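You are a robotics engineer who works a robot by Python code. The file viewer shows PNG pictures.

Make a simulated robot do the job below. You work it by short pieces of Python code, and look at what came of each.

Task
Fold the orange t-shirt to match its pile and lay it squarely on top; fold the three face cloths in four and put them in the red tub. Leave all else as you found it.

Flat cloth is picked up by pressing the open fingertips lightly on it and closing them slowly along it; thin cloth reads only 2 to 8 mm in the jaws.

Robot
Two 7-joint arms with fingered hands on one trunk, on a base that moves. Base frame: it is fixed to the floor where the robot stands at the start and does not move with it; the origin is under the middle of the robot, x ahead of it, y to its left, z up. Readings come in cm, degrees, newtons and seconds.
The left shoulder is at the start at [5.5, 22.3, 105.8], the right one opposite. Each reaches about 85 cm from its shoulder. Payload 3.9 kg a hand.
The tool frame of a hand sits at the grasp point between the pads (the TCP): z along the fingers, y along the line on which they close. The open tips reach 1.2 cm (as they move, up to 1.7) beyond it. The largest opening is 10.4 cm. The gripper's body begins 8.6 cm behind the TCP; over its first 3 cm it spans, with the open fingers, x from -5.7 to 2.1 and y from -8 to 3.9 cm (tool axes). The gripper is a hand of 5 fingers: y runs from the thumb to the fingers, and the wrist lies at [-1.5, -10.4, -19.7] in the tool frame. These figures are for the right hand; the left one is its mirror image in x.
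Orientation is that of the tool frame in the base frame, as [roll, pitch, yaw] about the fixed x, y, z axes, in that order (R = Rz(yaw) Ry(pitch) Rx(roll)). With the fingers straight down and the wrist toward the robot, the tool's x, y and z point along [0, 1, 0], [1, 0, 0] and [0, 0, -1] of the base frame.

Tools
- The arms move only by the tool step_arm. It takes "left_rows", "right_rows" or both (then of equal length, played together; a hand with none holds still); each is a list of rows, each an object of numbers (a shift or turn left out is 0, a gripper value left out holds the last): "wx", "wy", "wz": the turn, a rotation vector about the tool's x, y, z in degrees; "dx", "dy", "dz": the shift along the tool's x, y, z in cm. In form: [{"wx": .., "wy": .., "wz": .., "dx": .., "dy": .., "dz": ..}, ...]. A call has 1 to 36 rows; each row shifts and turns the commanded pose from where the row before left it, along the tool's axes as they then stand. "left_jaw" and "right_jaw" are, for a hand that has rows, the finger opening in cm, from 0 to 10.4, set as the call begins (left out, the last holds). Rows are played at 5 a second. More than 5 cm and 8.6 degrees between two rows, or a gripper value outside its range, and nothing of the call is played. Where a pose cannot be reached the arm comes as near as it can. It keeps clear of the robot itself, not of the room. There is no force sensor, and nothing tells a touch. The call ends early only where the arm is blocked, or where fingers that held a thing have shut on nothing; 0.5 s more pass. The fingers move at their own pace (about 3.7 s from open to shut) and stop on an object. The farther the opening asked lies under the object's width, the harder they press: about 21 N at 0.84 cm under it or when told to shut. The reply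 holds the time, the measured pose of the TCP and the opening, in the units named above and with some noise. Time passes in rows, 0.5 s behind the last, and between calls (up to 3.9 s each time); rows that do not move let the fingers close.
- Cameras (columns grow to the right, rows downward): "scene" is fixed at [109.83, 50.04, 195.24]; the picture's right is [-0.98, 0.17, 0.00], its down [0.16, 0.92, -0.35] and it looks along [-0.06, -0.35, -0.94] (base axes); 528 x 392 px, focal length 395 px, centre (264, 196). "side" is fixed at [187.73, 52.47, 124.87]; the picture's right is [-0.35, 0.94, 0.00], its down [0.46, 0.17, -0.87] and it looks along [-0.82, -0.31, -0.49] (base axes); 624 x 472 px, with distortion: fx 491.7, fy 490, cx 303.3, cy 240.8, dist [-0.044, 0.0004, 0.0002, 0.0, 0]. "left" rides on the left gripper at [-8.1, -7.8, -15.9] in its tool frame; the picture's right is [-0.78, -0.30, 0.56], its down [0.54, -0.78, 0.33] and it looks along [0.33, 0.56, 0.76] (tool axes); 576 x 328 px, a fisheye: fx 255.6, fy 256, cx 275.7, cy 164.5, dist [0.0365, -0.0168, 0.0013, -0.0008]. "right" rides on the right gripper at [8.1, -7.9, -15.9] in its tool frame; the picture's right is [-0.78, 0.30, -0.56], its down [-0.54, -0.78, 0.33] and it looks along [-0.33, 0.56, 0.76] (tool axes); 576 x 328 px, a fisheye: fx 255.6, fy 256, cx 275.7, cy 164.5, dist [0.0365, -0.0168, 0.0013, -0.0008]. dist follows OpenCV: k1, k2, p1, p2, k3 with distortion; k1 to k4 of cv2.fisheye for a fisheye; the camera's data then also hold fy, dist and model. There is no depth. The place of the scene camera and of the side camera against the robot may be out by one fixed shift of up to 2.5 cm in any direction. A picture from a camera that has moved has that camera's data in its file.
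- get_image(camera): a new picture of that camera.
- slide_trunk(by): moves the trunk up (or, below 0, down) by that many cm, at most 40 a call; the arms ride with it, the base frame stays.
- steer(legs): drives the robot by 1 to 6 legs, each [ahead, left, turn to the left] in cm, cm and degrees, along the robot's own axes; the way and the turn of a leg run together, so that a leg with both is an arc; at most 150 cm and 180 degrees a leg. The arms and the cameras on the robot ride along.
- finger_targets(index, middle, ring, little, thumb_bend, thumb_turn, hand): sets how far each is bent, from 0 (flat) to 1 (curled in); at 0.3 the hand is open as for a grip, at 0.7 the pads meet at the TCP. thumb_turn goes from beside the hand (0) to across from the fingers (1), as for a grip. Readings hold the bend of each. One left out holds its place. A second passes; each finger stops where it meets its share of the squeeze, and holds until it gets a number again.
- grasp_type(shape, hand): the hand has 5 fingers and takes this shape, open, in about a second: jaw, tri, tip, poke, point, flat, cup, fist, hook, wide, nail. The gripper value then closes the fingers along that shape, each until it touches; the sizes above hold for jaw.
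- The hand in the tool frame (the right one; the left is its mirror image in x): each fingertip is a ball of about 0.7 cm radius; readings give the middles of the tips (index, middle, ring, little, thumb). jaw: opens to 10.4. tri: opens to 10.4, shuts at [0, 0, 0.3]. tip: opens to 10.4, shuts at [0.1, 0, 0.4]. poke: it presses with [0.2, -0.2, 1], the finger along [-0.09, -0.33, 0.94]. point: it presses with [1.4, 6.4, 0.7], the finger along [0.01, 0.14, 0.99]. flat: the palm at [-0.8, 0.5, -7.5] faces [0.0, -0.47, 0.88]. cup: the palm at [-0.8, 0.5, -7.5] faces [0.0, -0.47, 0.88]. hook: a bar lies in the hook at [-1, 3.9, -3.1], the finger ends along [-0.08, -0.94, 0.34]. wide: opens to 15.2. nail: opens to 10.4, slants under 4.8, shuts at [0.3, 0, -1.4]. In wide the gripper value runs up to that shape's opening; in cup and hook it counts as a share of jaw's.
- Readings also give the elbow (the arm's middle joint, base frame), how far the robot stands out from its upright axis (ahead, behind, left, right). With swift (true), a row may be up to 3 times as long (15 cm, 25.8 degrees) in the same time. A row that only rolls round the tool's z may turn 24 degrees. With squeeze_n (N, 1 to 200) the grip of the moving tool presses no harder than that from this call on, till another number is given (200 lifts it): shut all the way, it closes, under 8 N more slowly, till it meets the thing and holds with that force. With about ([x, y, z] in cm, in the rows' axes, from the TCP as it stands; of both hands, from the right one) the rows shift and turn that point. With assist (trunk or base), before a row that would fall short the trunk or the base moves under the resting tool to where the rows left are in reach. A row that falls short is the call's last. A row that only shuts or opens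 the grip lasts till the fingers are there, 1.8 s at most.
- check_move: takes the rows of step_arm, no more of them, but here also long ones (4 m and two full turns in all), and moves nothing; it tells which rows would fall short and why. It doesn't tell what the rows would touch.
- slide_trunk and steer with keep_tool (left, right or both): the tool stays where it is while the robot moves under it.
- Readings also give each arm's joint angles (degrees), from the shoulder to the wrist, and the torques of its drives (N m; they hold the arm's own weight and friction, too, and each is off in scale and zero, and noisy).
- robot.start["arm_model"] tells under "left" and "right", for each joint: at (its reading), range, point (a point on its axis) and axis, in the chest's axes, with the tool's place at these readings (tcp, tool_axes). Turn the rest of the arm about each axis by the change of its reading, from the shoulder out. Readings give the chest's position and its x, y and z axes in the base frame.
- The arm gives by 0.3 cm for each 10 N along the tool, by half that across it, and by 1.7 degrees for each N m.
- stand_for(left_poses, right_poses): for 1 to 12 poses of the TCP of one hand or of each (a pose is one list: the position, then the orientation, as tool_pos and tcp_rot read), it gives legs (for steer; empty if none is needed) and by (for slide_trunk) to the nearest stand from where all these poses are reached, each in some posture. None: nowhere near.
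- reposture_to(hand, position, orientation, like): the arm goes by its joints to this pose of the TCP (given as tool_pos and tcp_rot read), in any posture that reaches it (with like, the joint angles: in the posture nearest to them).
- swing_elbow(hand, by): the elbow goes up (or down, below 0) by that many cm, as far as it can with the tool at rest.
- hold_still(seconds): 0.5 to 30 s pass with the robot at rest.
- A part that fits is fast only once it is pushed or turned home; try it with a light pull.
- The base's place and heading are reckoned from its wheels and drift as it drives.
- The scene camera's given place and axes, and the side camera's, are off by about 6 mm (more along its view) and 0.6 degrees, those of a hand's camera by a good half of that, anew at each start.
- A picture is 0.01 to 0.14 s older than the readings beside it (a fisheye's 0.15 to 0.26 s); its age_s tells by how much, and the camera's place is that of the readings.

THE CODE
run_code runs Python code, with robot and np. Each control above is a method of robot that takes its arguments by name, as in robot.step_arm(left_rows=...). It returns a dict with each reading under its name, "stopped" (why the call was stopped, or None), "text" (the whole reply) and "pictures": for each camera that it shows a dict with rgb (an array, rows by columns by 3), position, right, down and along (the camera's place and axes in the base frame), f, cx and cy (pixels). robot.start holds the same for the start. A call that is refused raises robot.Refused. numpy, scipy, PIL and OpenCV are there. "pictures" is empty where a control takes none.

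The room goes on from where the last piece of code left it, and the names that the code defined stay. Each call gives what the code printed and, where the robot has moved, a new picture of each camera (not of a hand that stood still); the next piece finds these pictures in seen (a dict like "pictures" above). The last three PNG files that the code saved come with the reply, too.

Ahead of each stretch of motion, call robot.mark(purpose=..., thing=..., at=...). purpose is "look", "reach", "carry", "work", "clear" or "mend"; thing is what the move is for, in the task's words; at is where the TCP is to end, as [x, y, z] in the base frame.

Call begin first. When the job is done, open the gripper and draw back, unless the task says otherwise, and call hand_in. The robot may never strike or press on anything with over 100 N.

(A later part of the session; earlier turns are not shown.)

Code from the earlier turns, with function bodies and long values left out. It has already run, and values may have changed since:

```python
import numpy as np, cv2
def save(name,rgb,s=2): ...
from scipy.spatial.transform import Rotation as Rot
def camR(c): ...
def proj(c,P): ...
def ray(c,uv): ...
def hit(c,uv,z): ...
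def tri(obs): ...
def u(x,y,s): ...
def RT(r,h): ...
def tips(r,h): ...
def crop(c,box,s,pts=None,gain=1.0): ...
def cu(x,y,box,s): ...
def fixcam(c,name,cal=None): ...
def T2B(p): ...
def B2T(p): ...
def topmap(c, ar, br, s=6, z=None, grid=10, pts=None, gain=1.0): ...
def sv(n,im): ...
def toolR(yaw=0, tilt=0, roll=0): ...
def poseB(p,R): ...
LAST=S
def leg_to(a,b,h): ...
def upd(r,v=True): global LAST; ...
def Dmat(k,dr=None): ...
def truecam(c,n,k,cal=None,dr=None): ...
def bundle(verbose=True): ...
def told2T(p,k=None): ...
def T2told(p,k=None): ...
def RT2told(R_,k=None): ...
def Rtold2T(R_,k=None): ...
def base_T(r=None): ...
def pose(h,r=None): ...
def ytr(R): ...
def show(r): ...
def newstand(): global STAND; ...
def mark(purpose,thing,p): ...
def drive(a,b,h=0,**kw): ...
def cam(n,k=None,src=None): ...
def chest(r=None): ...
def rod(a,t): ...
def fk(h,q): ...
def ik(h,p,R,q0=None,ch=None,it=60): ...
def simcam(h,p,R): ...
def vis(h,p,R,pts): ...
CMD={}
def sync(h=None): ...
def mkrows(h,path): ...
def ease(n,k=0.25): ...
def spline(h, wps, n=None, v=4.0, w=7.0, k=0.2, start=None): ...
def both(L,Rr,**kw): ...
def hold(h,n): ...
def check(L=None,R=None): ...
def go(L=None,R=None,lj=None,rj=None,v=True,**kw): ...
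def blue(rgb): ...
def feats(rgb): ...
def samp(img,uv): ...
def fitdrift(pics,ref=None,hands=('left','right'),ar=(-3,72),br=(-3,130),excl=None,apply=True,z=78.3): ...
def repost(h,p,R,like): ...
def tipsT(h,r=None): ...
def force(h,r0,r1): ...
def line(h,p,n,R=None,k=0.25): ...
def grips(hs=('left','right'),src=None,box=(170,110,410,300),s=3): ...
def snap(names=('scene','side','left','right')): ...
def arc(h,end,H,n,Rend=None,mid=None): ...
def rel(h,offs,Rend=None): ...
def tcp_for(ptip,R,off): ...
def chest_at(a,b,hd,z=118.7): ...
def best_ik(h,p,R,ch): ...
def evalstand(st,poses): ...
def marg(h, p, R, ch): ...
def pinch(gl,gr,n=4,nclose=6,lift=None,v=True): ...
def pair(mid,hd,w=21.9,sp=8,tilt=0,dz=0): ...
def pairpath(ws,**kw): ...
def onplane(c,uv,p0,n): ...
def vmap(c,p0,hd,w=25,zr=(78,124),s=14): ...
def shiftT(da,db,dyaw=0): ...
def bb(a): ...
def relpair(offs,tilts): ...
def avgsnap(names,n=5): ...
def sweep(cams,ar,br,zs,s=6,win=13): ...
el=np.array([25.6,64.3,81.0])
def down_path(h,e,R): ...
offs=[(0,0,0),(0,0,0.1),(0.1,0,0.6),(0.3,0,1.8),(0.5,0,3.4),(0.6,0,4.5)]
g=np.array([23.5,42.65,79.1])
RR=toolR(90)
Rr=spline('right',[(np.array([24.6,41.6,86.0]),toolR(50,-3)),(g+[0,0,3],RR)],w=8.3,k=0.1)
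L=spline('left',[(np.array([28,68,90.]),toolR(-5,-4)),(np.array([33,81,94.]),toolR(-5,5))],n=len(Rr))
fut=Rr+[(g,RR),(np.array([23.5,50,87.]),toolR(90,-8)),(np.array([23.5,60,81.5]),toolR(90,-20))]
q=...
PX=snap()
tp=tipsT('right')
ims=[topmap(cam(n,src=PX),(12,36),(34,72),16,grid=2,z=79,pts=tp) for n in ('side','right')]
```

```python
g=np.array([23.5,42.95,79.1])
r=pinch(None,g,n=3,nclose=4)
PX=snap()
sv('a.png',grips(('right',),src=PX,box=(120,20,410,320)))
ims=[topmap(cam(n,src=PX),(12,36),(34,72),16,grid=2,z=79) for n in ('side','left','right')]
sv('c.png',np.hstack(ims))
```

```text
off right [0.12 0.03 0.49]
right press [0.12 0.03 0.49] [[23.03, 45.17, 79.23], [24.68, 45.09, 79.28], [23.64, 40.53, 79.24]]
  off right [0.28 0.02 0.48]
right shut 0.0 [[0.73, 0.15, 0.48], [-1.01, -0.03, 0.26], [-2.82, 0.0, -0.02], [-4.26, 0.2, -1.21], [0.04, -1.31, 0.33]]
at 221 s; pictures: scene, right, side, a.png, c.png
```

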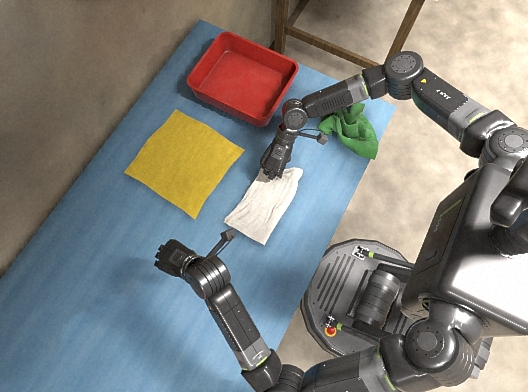

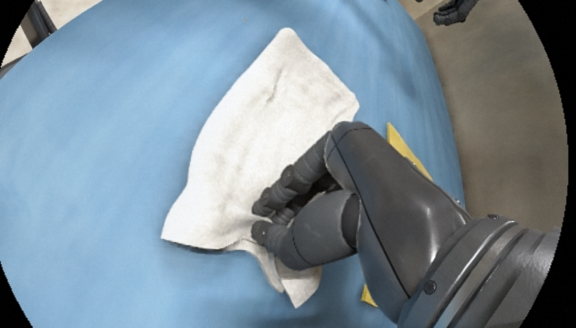

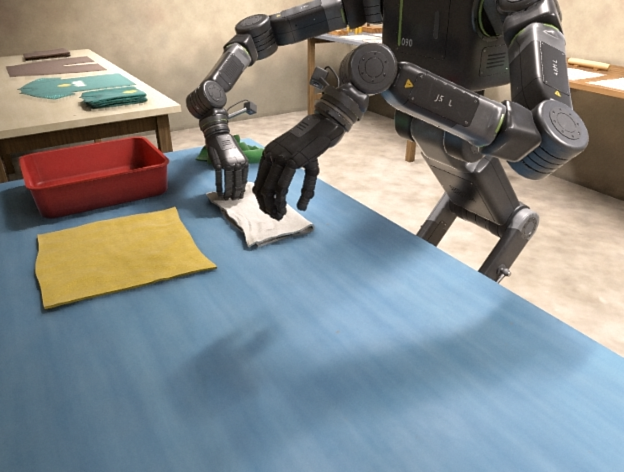

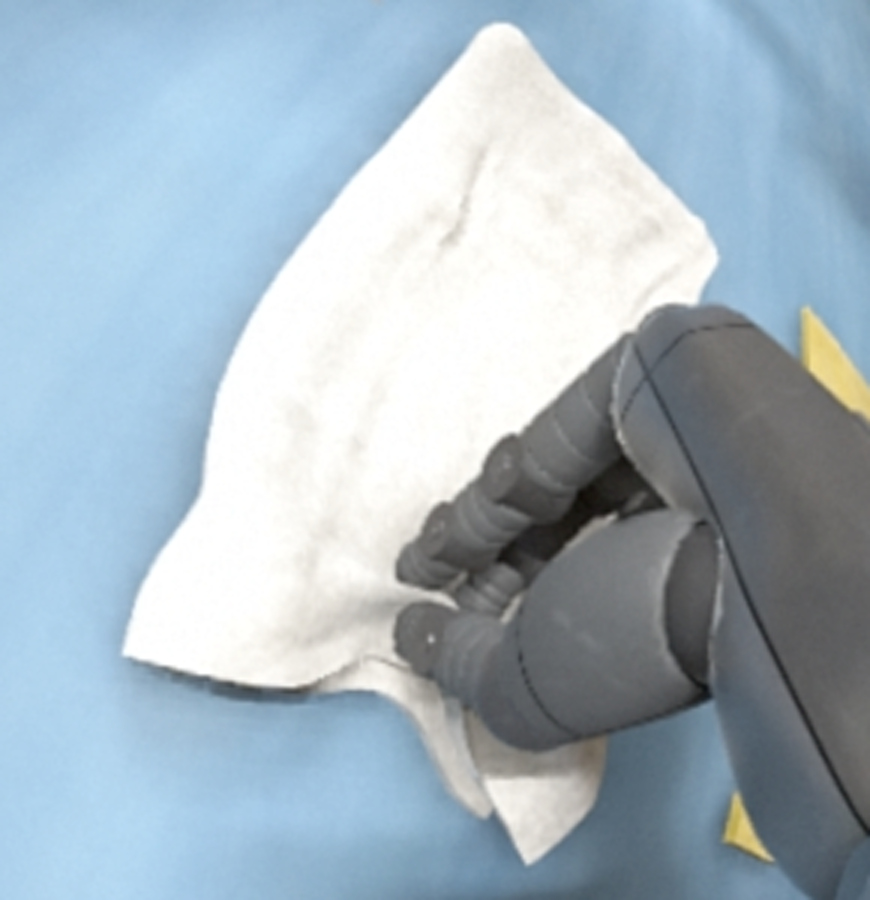

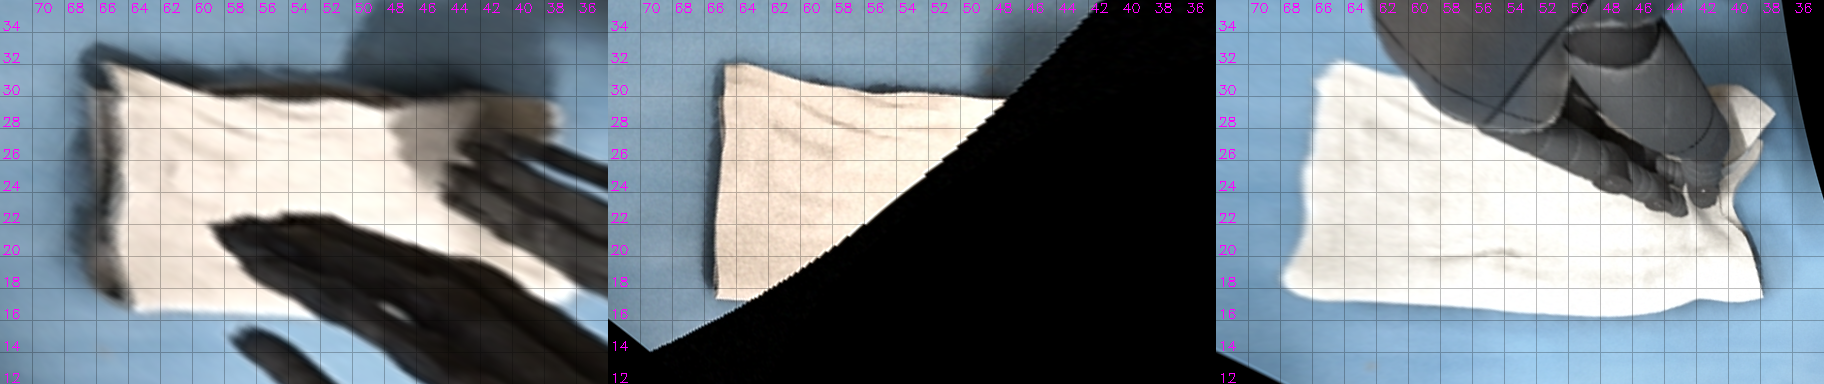

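```python
er=np.array([24.1,58.8,81.7])
mark('work','white face cloth',er)
AR=arc('right',er,87.8,13,toolR(88,-20))
print(check(None,AR)[:60])
r=go(None,AR)
PX=snap()
sv('a.png',grips(('right',),src=PX,box=(120,60,410,328)))
sv('b.png',crop(cam('side',src=PX),(170,100,420,280),4))
ims=[topmap(cam(n,src=PX),(12,36),(44,72),16,grid=2,z=79.5) for n in ('side','left','right')]
sv('c.png',np.hstack(ims))
```

```text
every row is in reach
right fingertips at the last pose, as 
t 224.1 stopped None base [-25.9  54.5  -0.5] chest z 118.91
  left [33.03 81.11 93.99] [-5.2  4.8  0.1] w 3.52 q [47.2, 40.9, -33.4, 95.2, 39.3, -74.9, 25.0] elb [ -4.  97. 102.]
  right [24.21 58.8  81.71] [ 88.  -20.1  -0.2] w 0.0 q [84.2, 1.5, -107.9, 59.1, 102.7, -56.1, -35.0] elb [  8.  33. 114.]
at 224 s; pictures: scene, right, side, a.png, b.png, c.png
```

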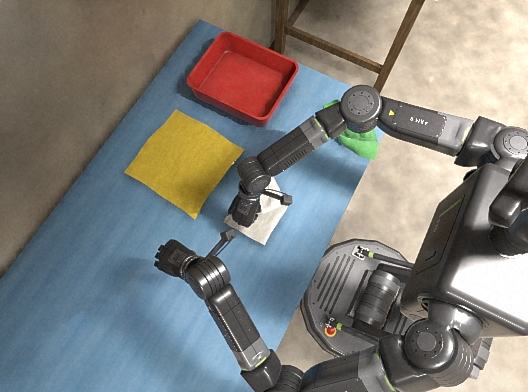

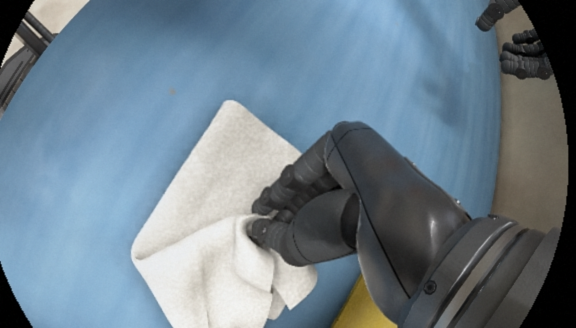

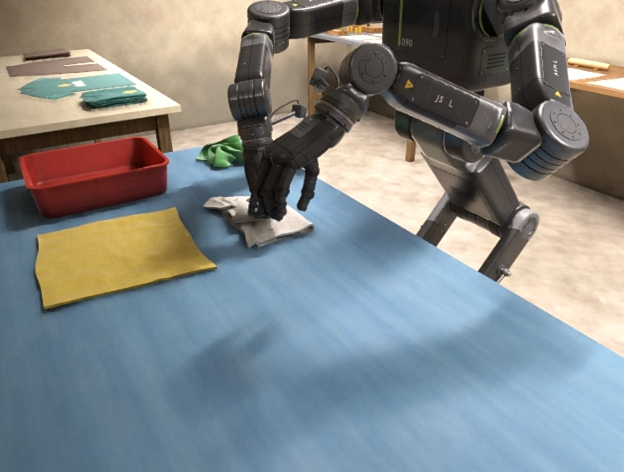

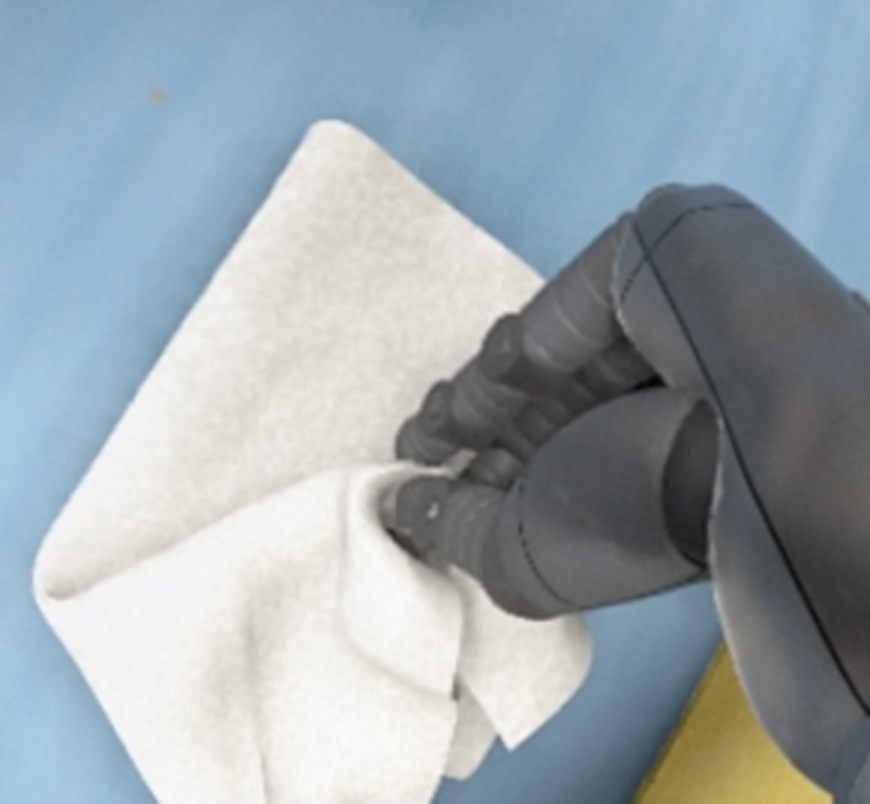

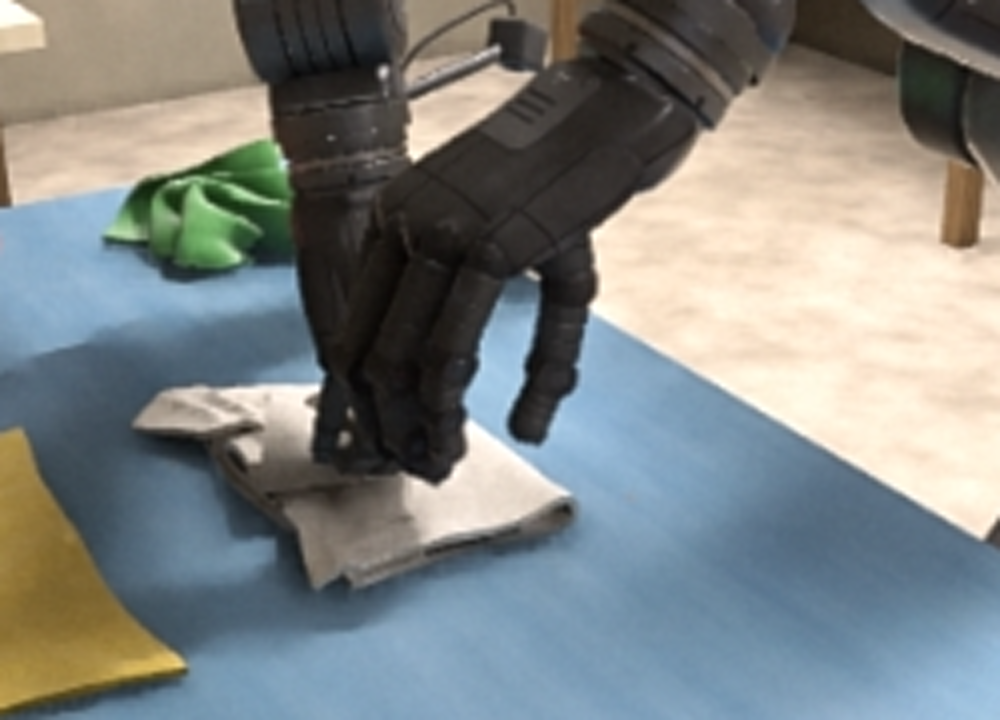

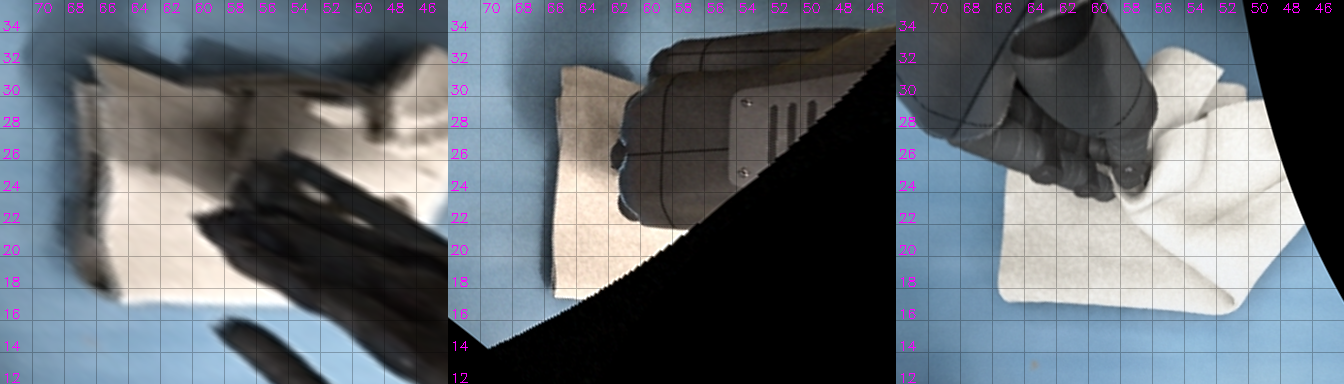

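```python
PX=avgsnap(('scene','side','left','right'),5)
sv('a.png',np.hstack([crop(cam('scene',src=PX),(200,150,320,270),6),crop(cam('side',src=PX),(190,165,330,285),6,gain=1.2)]))
sv('b.png',crop(cam('right',src=PX),(110,80,360,328),4,gain=0.6))
sv('c.png',crop(cam('left',src=PX),(400,100,576,328),4,gain=0.7))
```

```text
at 224 s; pictures: a.png, b.png, c.png
```

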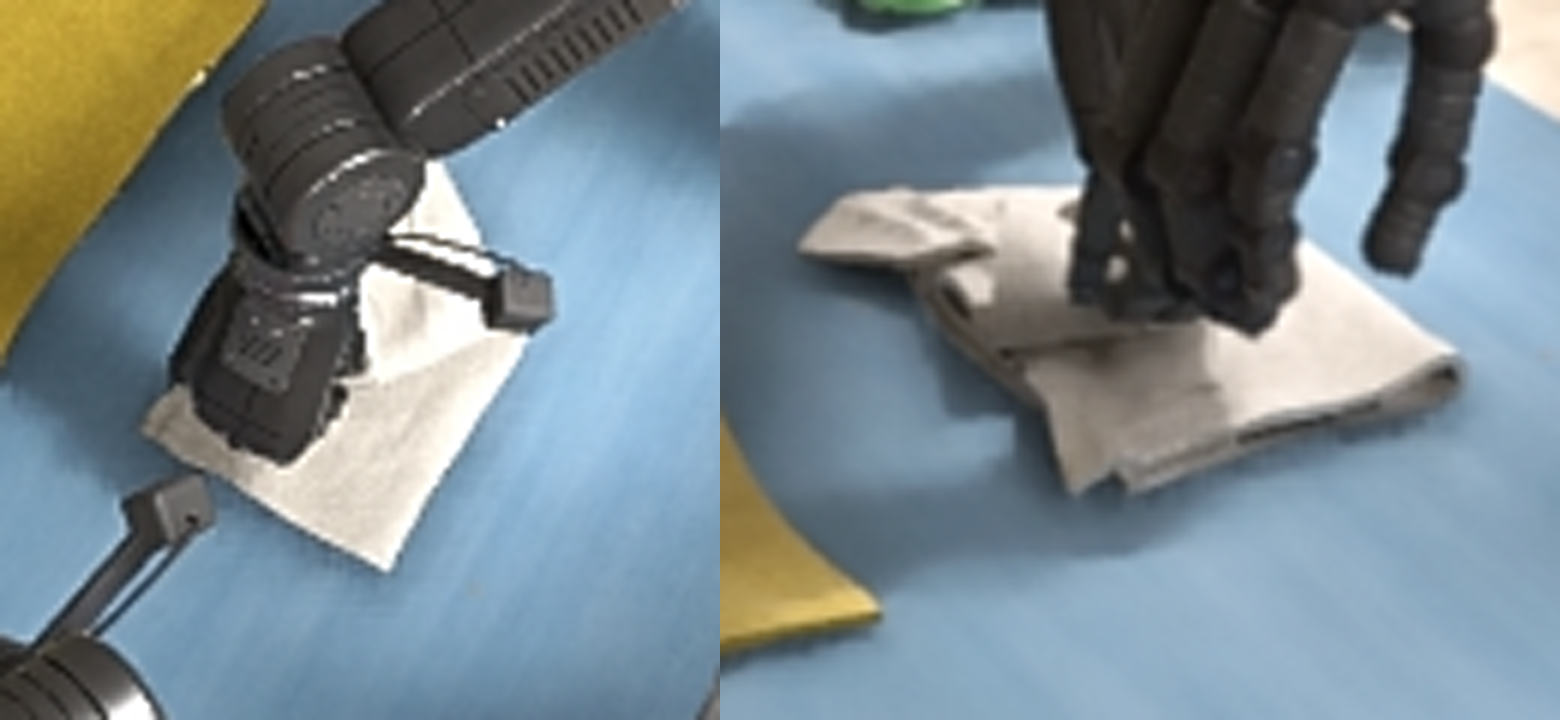

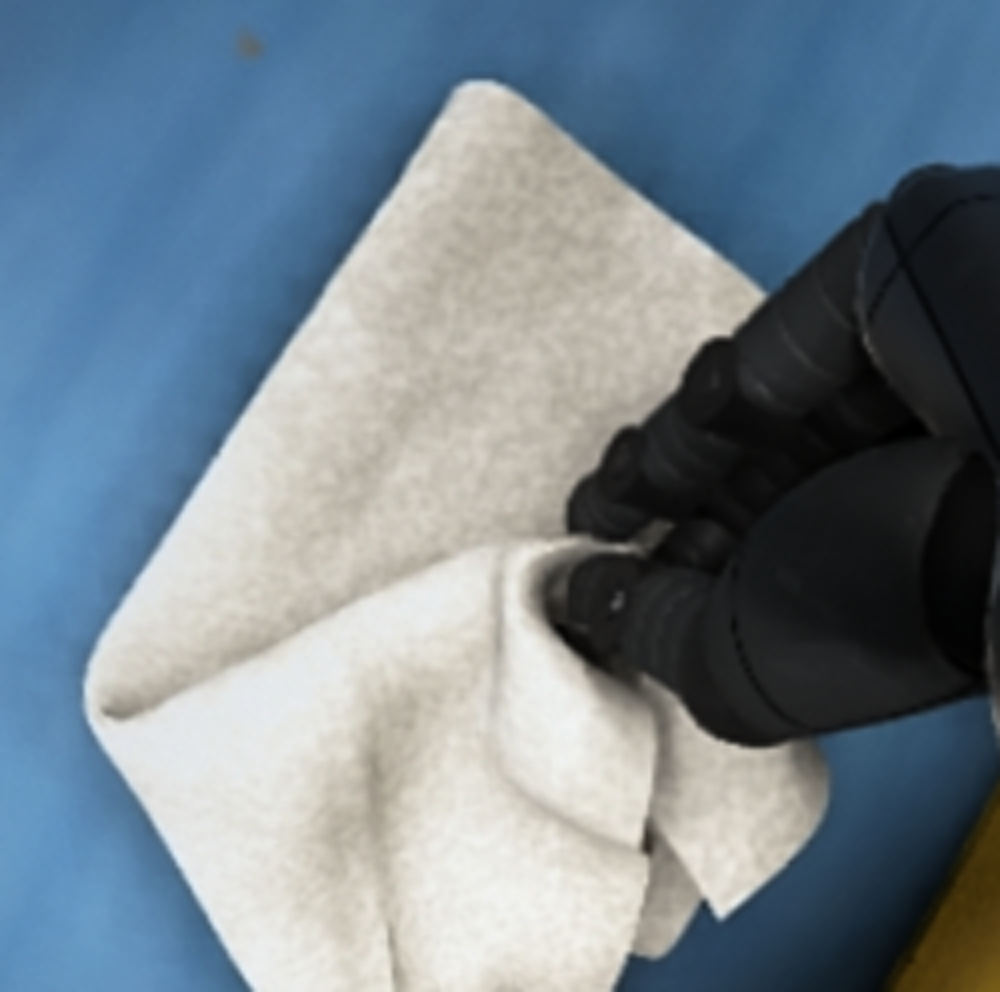

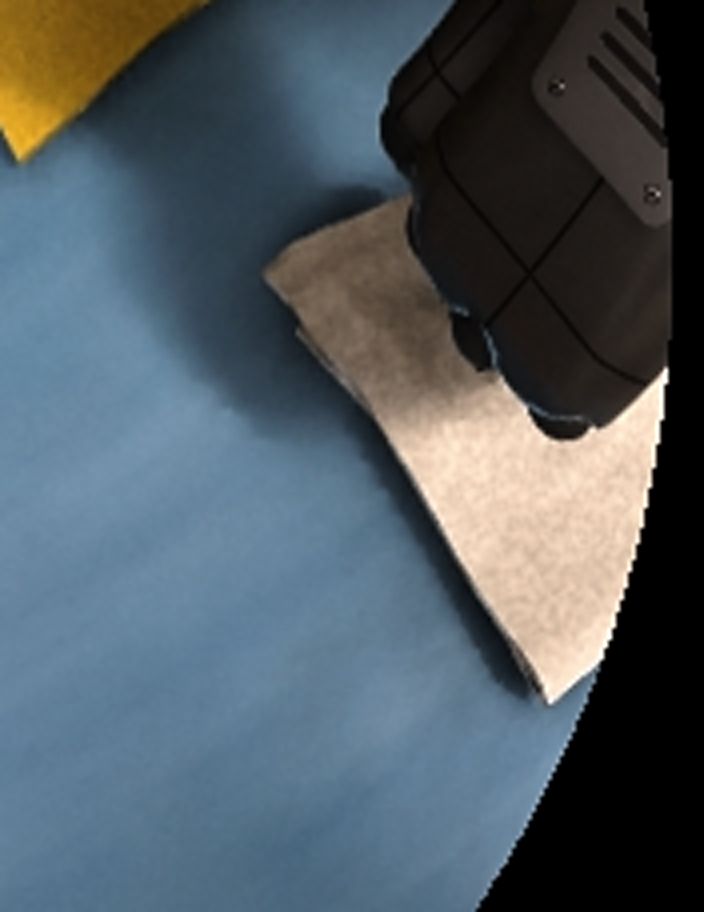

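```python
eb=np.array([23.4,42.4,80.6])
mark('mend','white face cloth',eb)
AR=arc('right',eb,87.3,12,toolR(90,0))
print(check(None,AR)[:60])
r=go(None,AR)
PX=avgsnap(('scene','side','left','right'),3)
sv('a.png',np.hstack([crop(cam('scene',src=PX),(200,140,320,260),6),crop(cam('side',src=PX),(190,150,330,270),6,gain=1.0)]))
sv('b.png',crop(cam('right',src=PX),(110,10,400,328),3,gain=0.6))
```

```text
every row is in reach
right fingertips at the last pose, as 
t 227.0 stopped None base [-25.9  54.5  -0.5] chest z 118.87
  left [33.02 81.08 94.02] [-5.2  4.8  0.1] w 3.52 q [47.2, 40.9, -33.3, 95.1, 39.4, -74.8, 24.9] elb [ -4.  97. 102.]
  right [23.49 42.4  80.65] [89.9  0.  -0.2] w 0.0 q [74.4, 35.5, -95.4, 76.0, 114.6, -50.3, -65.5] elb [  2.  14. 110.]
at 227 s; pictures: scene, right, side, a.png, b.png
```

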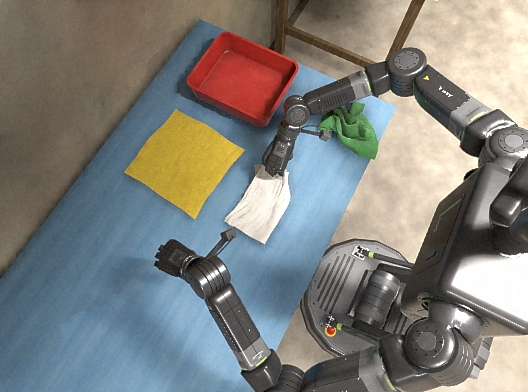

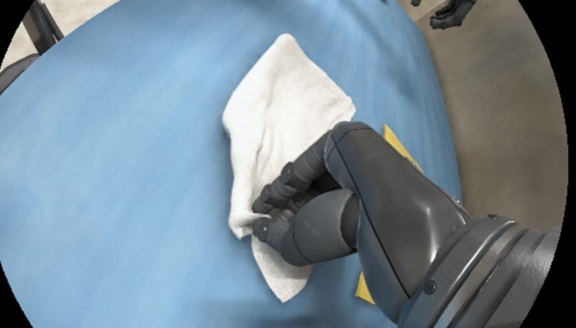

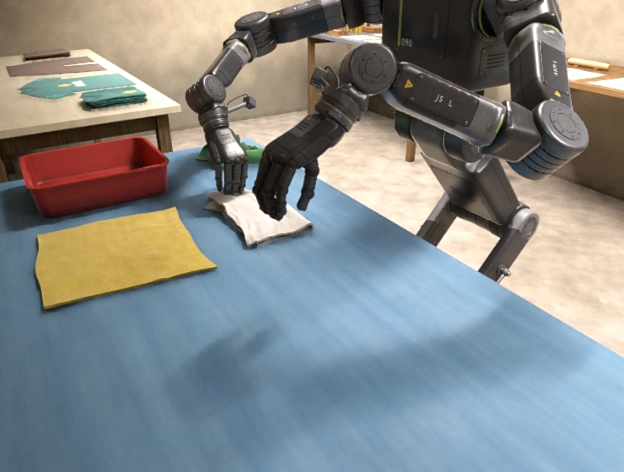

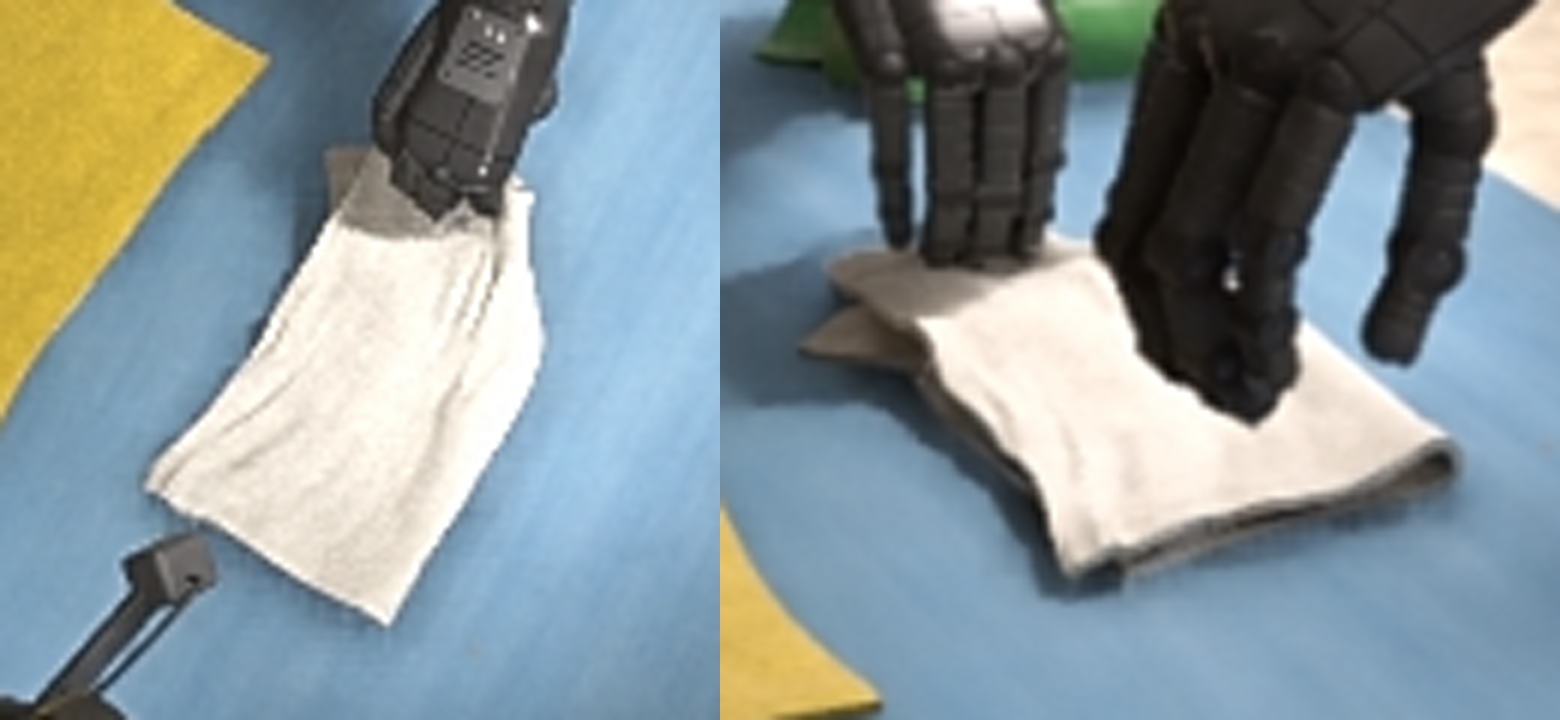

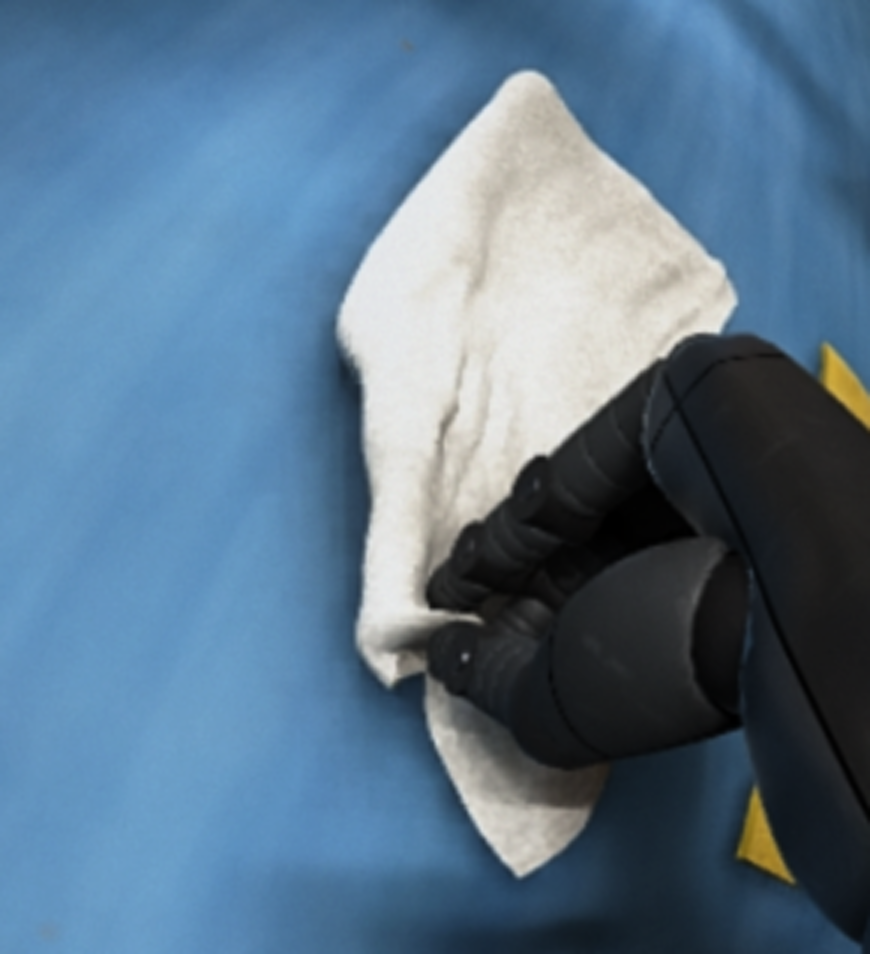

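```python
print(pose('left')[0],pose('right')[0],CMD['right'][0],LAST['right_grip_width'])
PX=avgsnap(('scene','side','left','right'),4)
ims=[topmap(cam(n,src=PX),(10,38),(34,72),13,grid=2,z=79) for n in ('scene','side','right')]
sv('c.png',np.hstack(ims))
def chk2(pl,Rl,pr,Rr_):
    return check([(np.array(pl,float),Rl)],[(np.array(pr,float),Rr_)])
for d in (9,10,11,13):
    print('stagger R far',d,chk2([18,50,88],toolR(-90),[18+d,50,88],toolR(90))[:260].replace('\n',' | '))
for d,sp in ((10,30),(11,25),(11,35),(12,20),(14,20)):
    print('side',d,sp,chk2([20,54+d/2,88],toolR(-sp),[20,54-d/2,88],toolR(sp))[:260].replace('\n',' | '))
```

```text
[33.01902805 81.0768183  94.02      ] [23.48850343 42.39822473 80.65      ] [23.4 42.4 80.6] 0.0
stagger R far 9 every row is in reach | left fingertips at the last pose, as now bent (base frame): [[91.3, 9.0, 87.6], [92.6, 7.9, 87.6], [94.0, 6.9, 87.9], [95.0, 5.8, 89.3], [94.9, 12.6, 87.7]] | right fingertips at the last pose, as now bent (base frame): [[100.0, 5.8, 87.6],
stagger R far 10 every row is in reach | left fingertips at the last pose, as now bent (base frame): [[91.3, 9.0, 87.6], [92.6, 7.9, 87.6], [94.0, 6.9, 87.9], [95.0, 5.8, 89.3], [94.9, 12.6, 87.7]] | right fingertips at the last pose, as now bent (base frame): [[100.8, 5.1, 87.6],
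stagger R far 11 every row is in reach | left fingertips at the last pose, as now bent (base frame): [[91.3, 9.0, 87.6], [92.6, 7.9, 87.6], [94.0, 6.9, 87.9], [95.0, 5.8, 89.3], [94.9, 12.6, 87.7]] | right fingertips at the last pose, as now bent (base frame): [[101.6, 4.5, 87.6],
stagger R far 13 every row is in reach | left fingertips at the last pose, as now bent (base frame): [[91.3, 9.0, 87.6], [92.6, 7.9, 87.6], [94.0, 6.9, 87.9], [95.0, 5.8, 89.3], [94.9, 12.6, 87.7]] | right fingertips at the last pose, as now bent (base frame): [[103.2, 3.3, 87.6],
side 10 30 every row is in reach | left fingertips at the last pose, as now bent (base frame): [[100.8, 13.9, 87.6], [102.4, 14.6, 87.6], [103.9, 15.2, 87.9], [105.4, 15.6, 89.3], [99.4, 18.9, 87.7]] | right fingertips at the last pose, as now bent (base frame): [[94.6, 9.2,
side 11 25 every row is in reach | left fingertips at the last pose, as now bent (base frame): [[101.3, 14.4, 87.6], [102.8, 15.2, 87.6], [104.3, 15.9, 87.9], [105.7, 16.5, 89.3], [99.5, 19.2, 87.7]] | right fingertips at the last pose, as now bent (base frame): [[94.4, 8.8,
side 11 35 every row is in reach | left fingertips at the last pose, as now bent (base frame): [[100.9, 14.3, 87.6], [102.5, 14.8, 87.6], [104.1, 15.3, 87.9], [105.6, 15.6, 89.3], [99.9, 19.4, 87.7]] | right fingertips at the last pose, as now bent (base frame): [[94.3, 8.9,
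side 12 20 every row is in reach | left fingertips at the last pose, as now bent (base frame): [[101.8, 14.8, 87.6], [103.3, 15.7, 87.6], [104.7, 16.7, 87.9], [106.1, 17.3, 89.3], [99.6, 19.5, 87.7]] | right fingertips at the last pose, as now bent (base frame): [[94.1, 8.4,
side 14 20 every row is in reach | left fingertips at the last pose, as now bent (base frame): [[102.4, 15.6, 87.6], [103.9, 16.5, 87.6], [105.3, 17.4, 87.9], [106.7, 18.1, 89.3], [100.2, 20.3, 87.7]] | right fingertips at the last pose, as now bent (base frame): [[93.5, 7.6
at 227 s; pictures: scene, side, c.png
```

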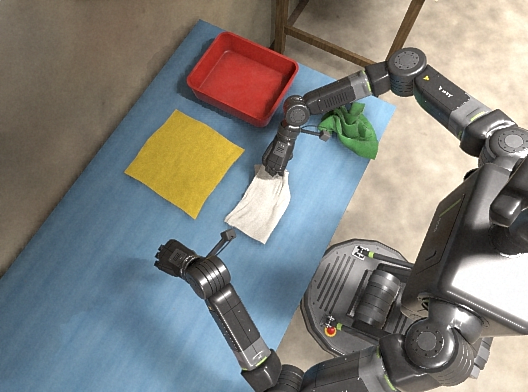

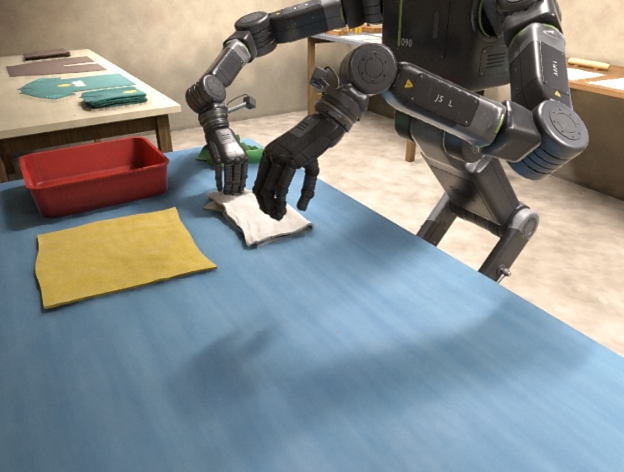

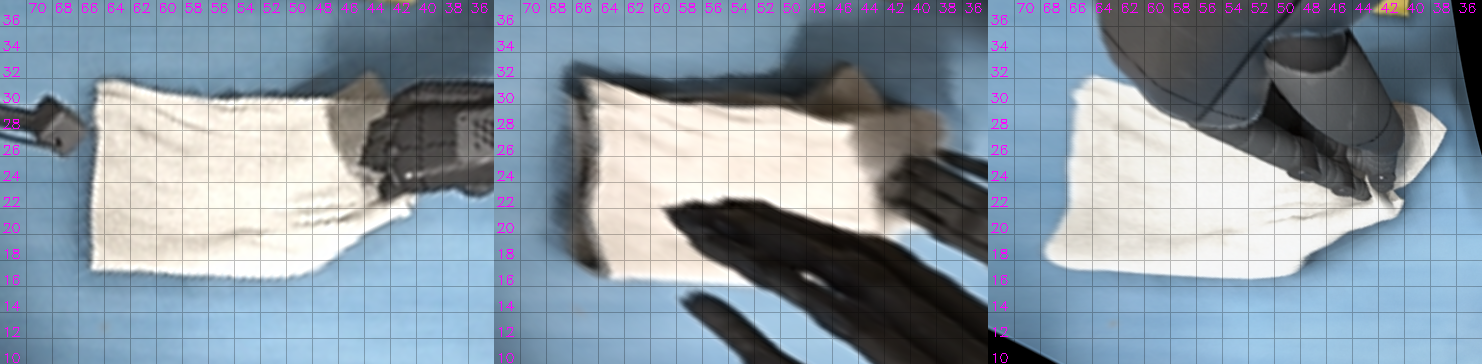

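```python
print('collide test',chk2([18,50,88],toolR(-90),[20,50,88],toolR(90))[:300])
print('collide test',chk2([20,55,88],toolR(0),[20,53,88],toolR(0))[:300])
def Rl(yaw,tilt=0,lean=0):
    # lean>0: top of the hand leans back toward the robot (about b)
    return Rot.from_euler('y',-lean,degrees=True).as_matrix()@toolR(yaw,tilt)
for z in (118.9,112,105):
    print('chest',z,chest_at(-14,38,0,z)[0].round(1))
    evalstand((-14,38,0,z),[
     ('dL','left',[18.5,51,79.2],Rl(-90)),('dR','right',[29,51,79.2],Rl(90)),
     ('tubL start','left',[42,11,92],Rl(-90)),('tubR start','right',[52.5,11,92],Rl(90)),
     ('tubL end','left',[42,23,81],Rl(-90)),('tubR end','right',[52.5,23,81],Rl(90)),
     ('tubL end2','left',[42,14,81],Rl(-90)),('tubR end2','right',[52.5,14,81],Rl(90)),
     ('tubR end lean','right',[52.5,23,81],Rl(80,0,12)),
    ])
```

```text
collide test every row is in reach
left fingertips at the last pose, as now bent (base frame): [[91.3, 9.0, 87.6], [92.6, 7.9, 87.6], [94.0, 6.9, 87.9], [95.0, 5.8, 89.3], [94.9, 12.6, 87.7]]
right fingertips at the last pose, as now bent (base frame): [[94.5, 10.0, 87.6], [95.7, 8.6, 87.7], [97.1, 7.7, 88.0], [
collide test left hand would fall short: row 1 (row 1: the arm would meet the other arm; short by 1.0 cm and 0.0 degrees; another posture of the arm reaches the last pose; with assist the robot looks for a place from which the rows are in reach)
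right hand would fall short: row 1 (row 1: the arm would meet the o
chest 118.9 [-15.9  38.  118.9]
   dL left [ 43.  53. -68. 114.  81. -54. -42.] 0.0 [  2.  86. 103.]
   dR right [ 56.   5. -74.  73.  72. -58. -34.] 0.0 [ 15.  15. 100.]
   tubL start left [ 82. -20. -87.  29. 107. -50. -50.] 4.5 [ 18.  47. 115.]
   tubR start right [ 81.  19. -53.  17.  91. -88. -96.] 3.7 [ 20.   9. 116.]
   tubL end left [ 69. -18. -64.  16.  88. -60. -70.] 3.6 [ 17.  48. 110.]
   tubR end right [ 74.   5. -56.   7.  94. -72. -99.] 4.0 [ 19.  12. 108.]
   tubL end2 left [ 73. -20. -94.  23. 113. -43. -61.] 4.5 [ 16.  47. 108.]
   tubR end2 right [  81.   17. -125.   19.  -17.   66.   74.] 4.5 [ 19.  10. 110.]
   tubR end lean right [ 71.   8. -55.  13.  95. -62. -96.] 0.0 [ 19.  13. 108.]
chest 112 [-14.  38. 112.]
   dL left [ 81.  60. -99. 125.  90. -43. -33.] 0.0 [  7.  88. 107.]
   dR right [ 85.  10. -99.  85.  92. -43. -19.] 0.0 [ 22.  12. 105.]
   tubL start left [ 96. -20. -94.  31. 118. -54. -45.] 3.3 [ 20.  47. 110.]
   tubR start right [ 91.  20. -52.  17.  90. -95. -92.] 2.1 [ 22.   9. 112.]
   tubL end left [ 85.  -8. -92.  37. 114. -57. -55.] 0.0 [ 21.  54. 106.]
   tubR end right [ 81.   9. -55.  17.  92. -81. -90.] 1.5 [ 22.  15. 106.]
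   tubL end2 left [ 83. -20. -90.  27. 110. -52. -54.] 2.3 [ 19.  47. 105.]
   tubR end2 right [ 81.  17. -54.  17.  92. -85. -96.] 2.3 [ 22.  10. 107.]
   tubR end lean right [ 72.  22. -56.  47.  89. -66. -73.] 0.0 [ 19.   5. 100.]
chest 105 [-12.4  38.  105. ]
   dL left [ 66.  61. -64. 132.  91. -63. -26.] 0.0 [ 6. 88. 96.]
   dR right [ 87.  12. -85.  92.  86. -56. -12.] 0.0 [23. 11. 98.]
   tubL start left [108. -20. -96.  33. 126. -58. -42.] 2.8 [ 21.  47. 108.]
   tubR start right [ 101.   21.  -58.   17.   96. -101.  -88.] 1.3 [ 23.   9. 109.]
   tubL end left [ 92.  -3. -83.  50. 104. -62. -43.] 0.0 [ 24.  56. 101.]
   tubR end right [ 91.  11. -58.  19.  96. -88. -85.] 0.0 [ 24.  11. 101.]
   tubL end2 left [ 95. -20. -90.  30. 113. -58. -48.] 1.0 [ 21.  47. 102.]
   tubR end2 right [ 93.  15. -59.  11.  97. -92. -95.] 2.9 [ 24.  11. 104.]
   tubR end lean right [ 80.  27. -57.  58.  90. -70. -63.] 0.0 [20.  2. 96.]
at 227 s; pictures: scene, side
```

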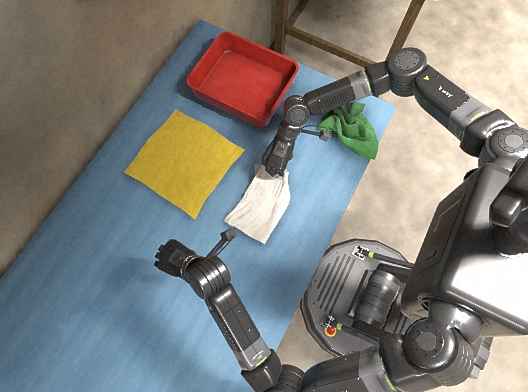

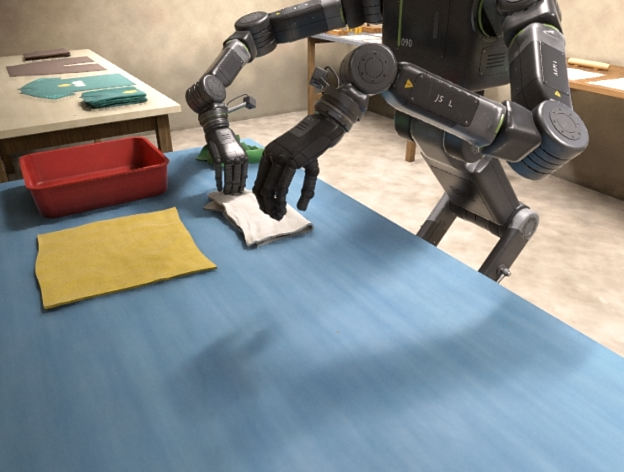

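```python
mark('clear','white face cloth',[22.5,42,87])
offs=[(0,0,0),(0,0,0.1),(0,0,0.8),(-0.1,0,2.4),(-0.4,-0.2,4.6),(-0.9,-0.4,6.4)]
r=go(None,rel('right',offs,toolR(82)),None,4.0)
PX=avgsnap(('scene','side','left','right'),3)
sv('a.png',np.hstack([crop(cam('scene',src=PX),(200,140,320,260),6),crop(cam('side',src=PX),(190,150,330,270),6,gain=1.0)]))
sv('b.png',crop(cam('right',src=PX),(110,10,400,328),3,gain=0.6))
ims=[topmap(cam(n,src=PX),(10,38),(34,72),13,grid=2,z=79) for n in ('scene','side','right')]
sv('c.png',np.hstack(ims))
```

```text
t 229.6 stopped None base [-25.9  54.5  -0.5] chest z 118.87
  left [33.03 81.07 93.99] [-5.2  4.8  0.1] w 3.52 q [47.2, 40.9, -33.3, 95.0, 39.4, -74.8, 24.9] elb [ -4.  97. 102.]
  right [22.59 42.02 86.99] [82.  -0.2 -0.2] w 4.0 q [82.4, 41.6, -97.6, 88.3, 110.5, -47.7, -48.1] elb [  1.  11. 114.]
at 230 s; pictures: scene, right, side, a.png, b.png, c.png
```

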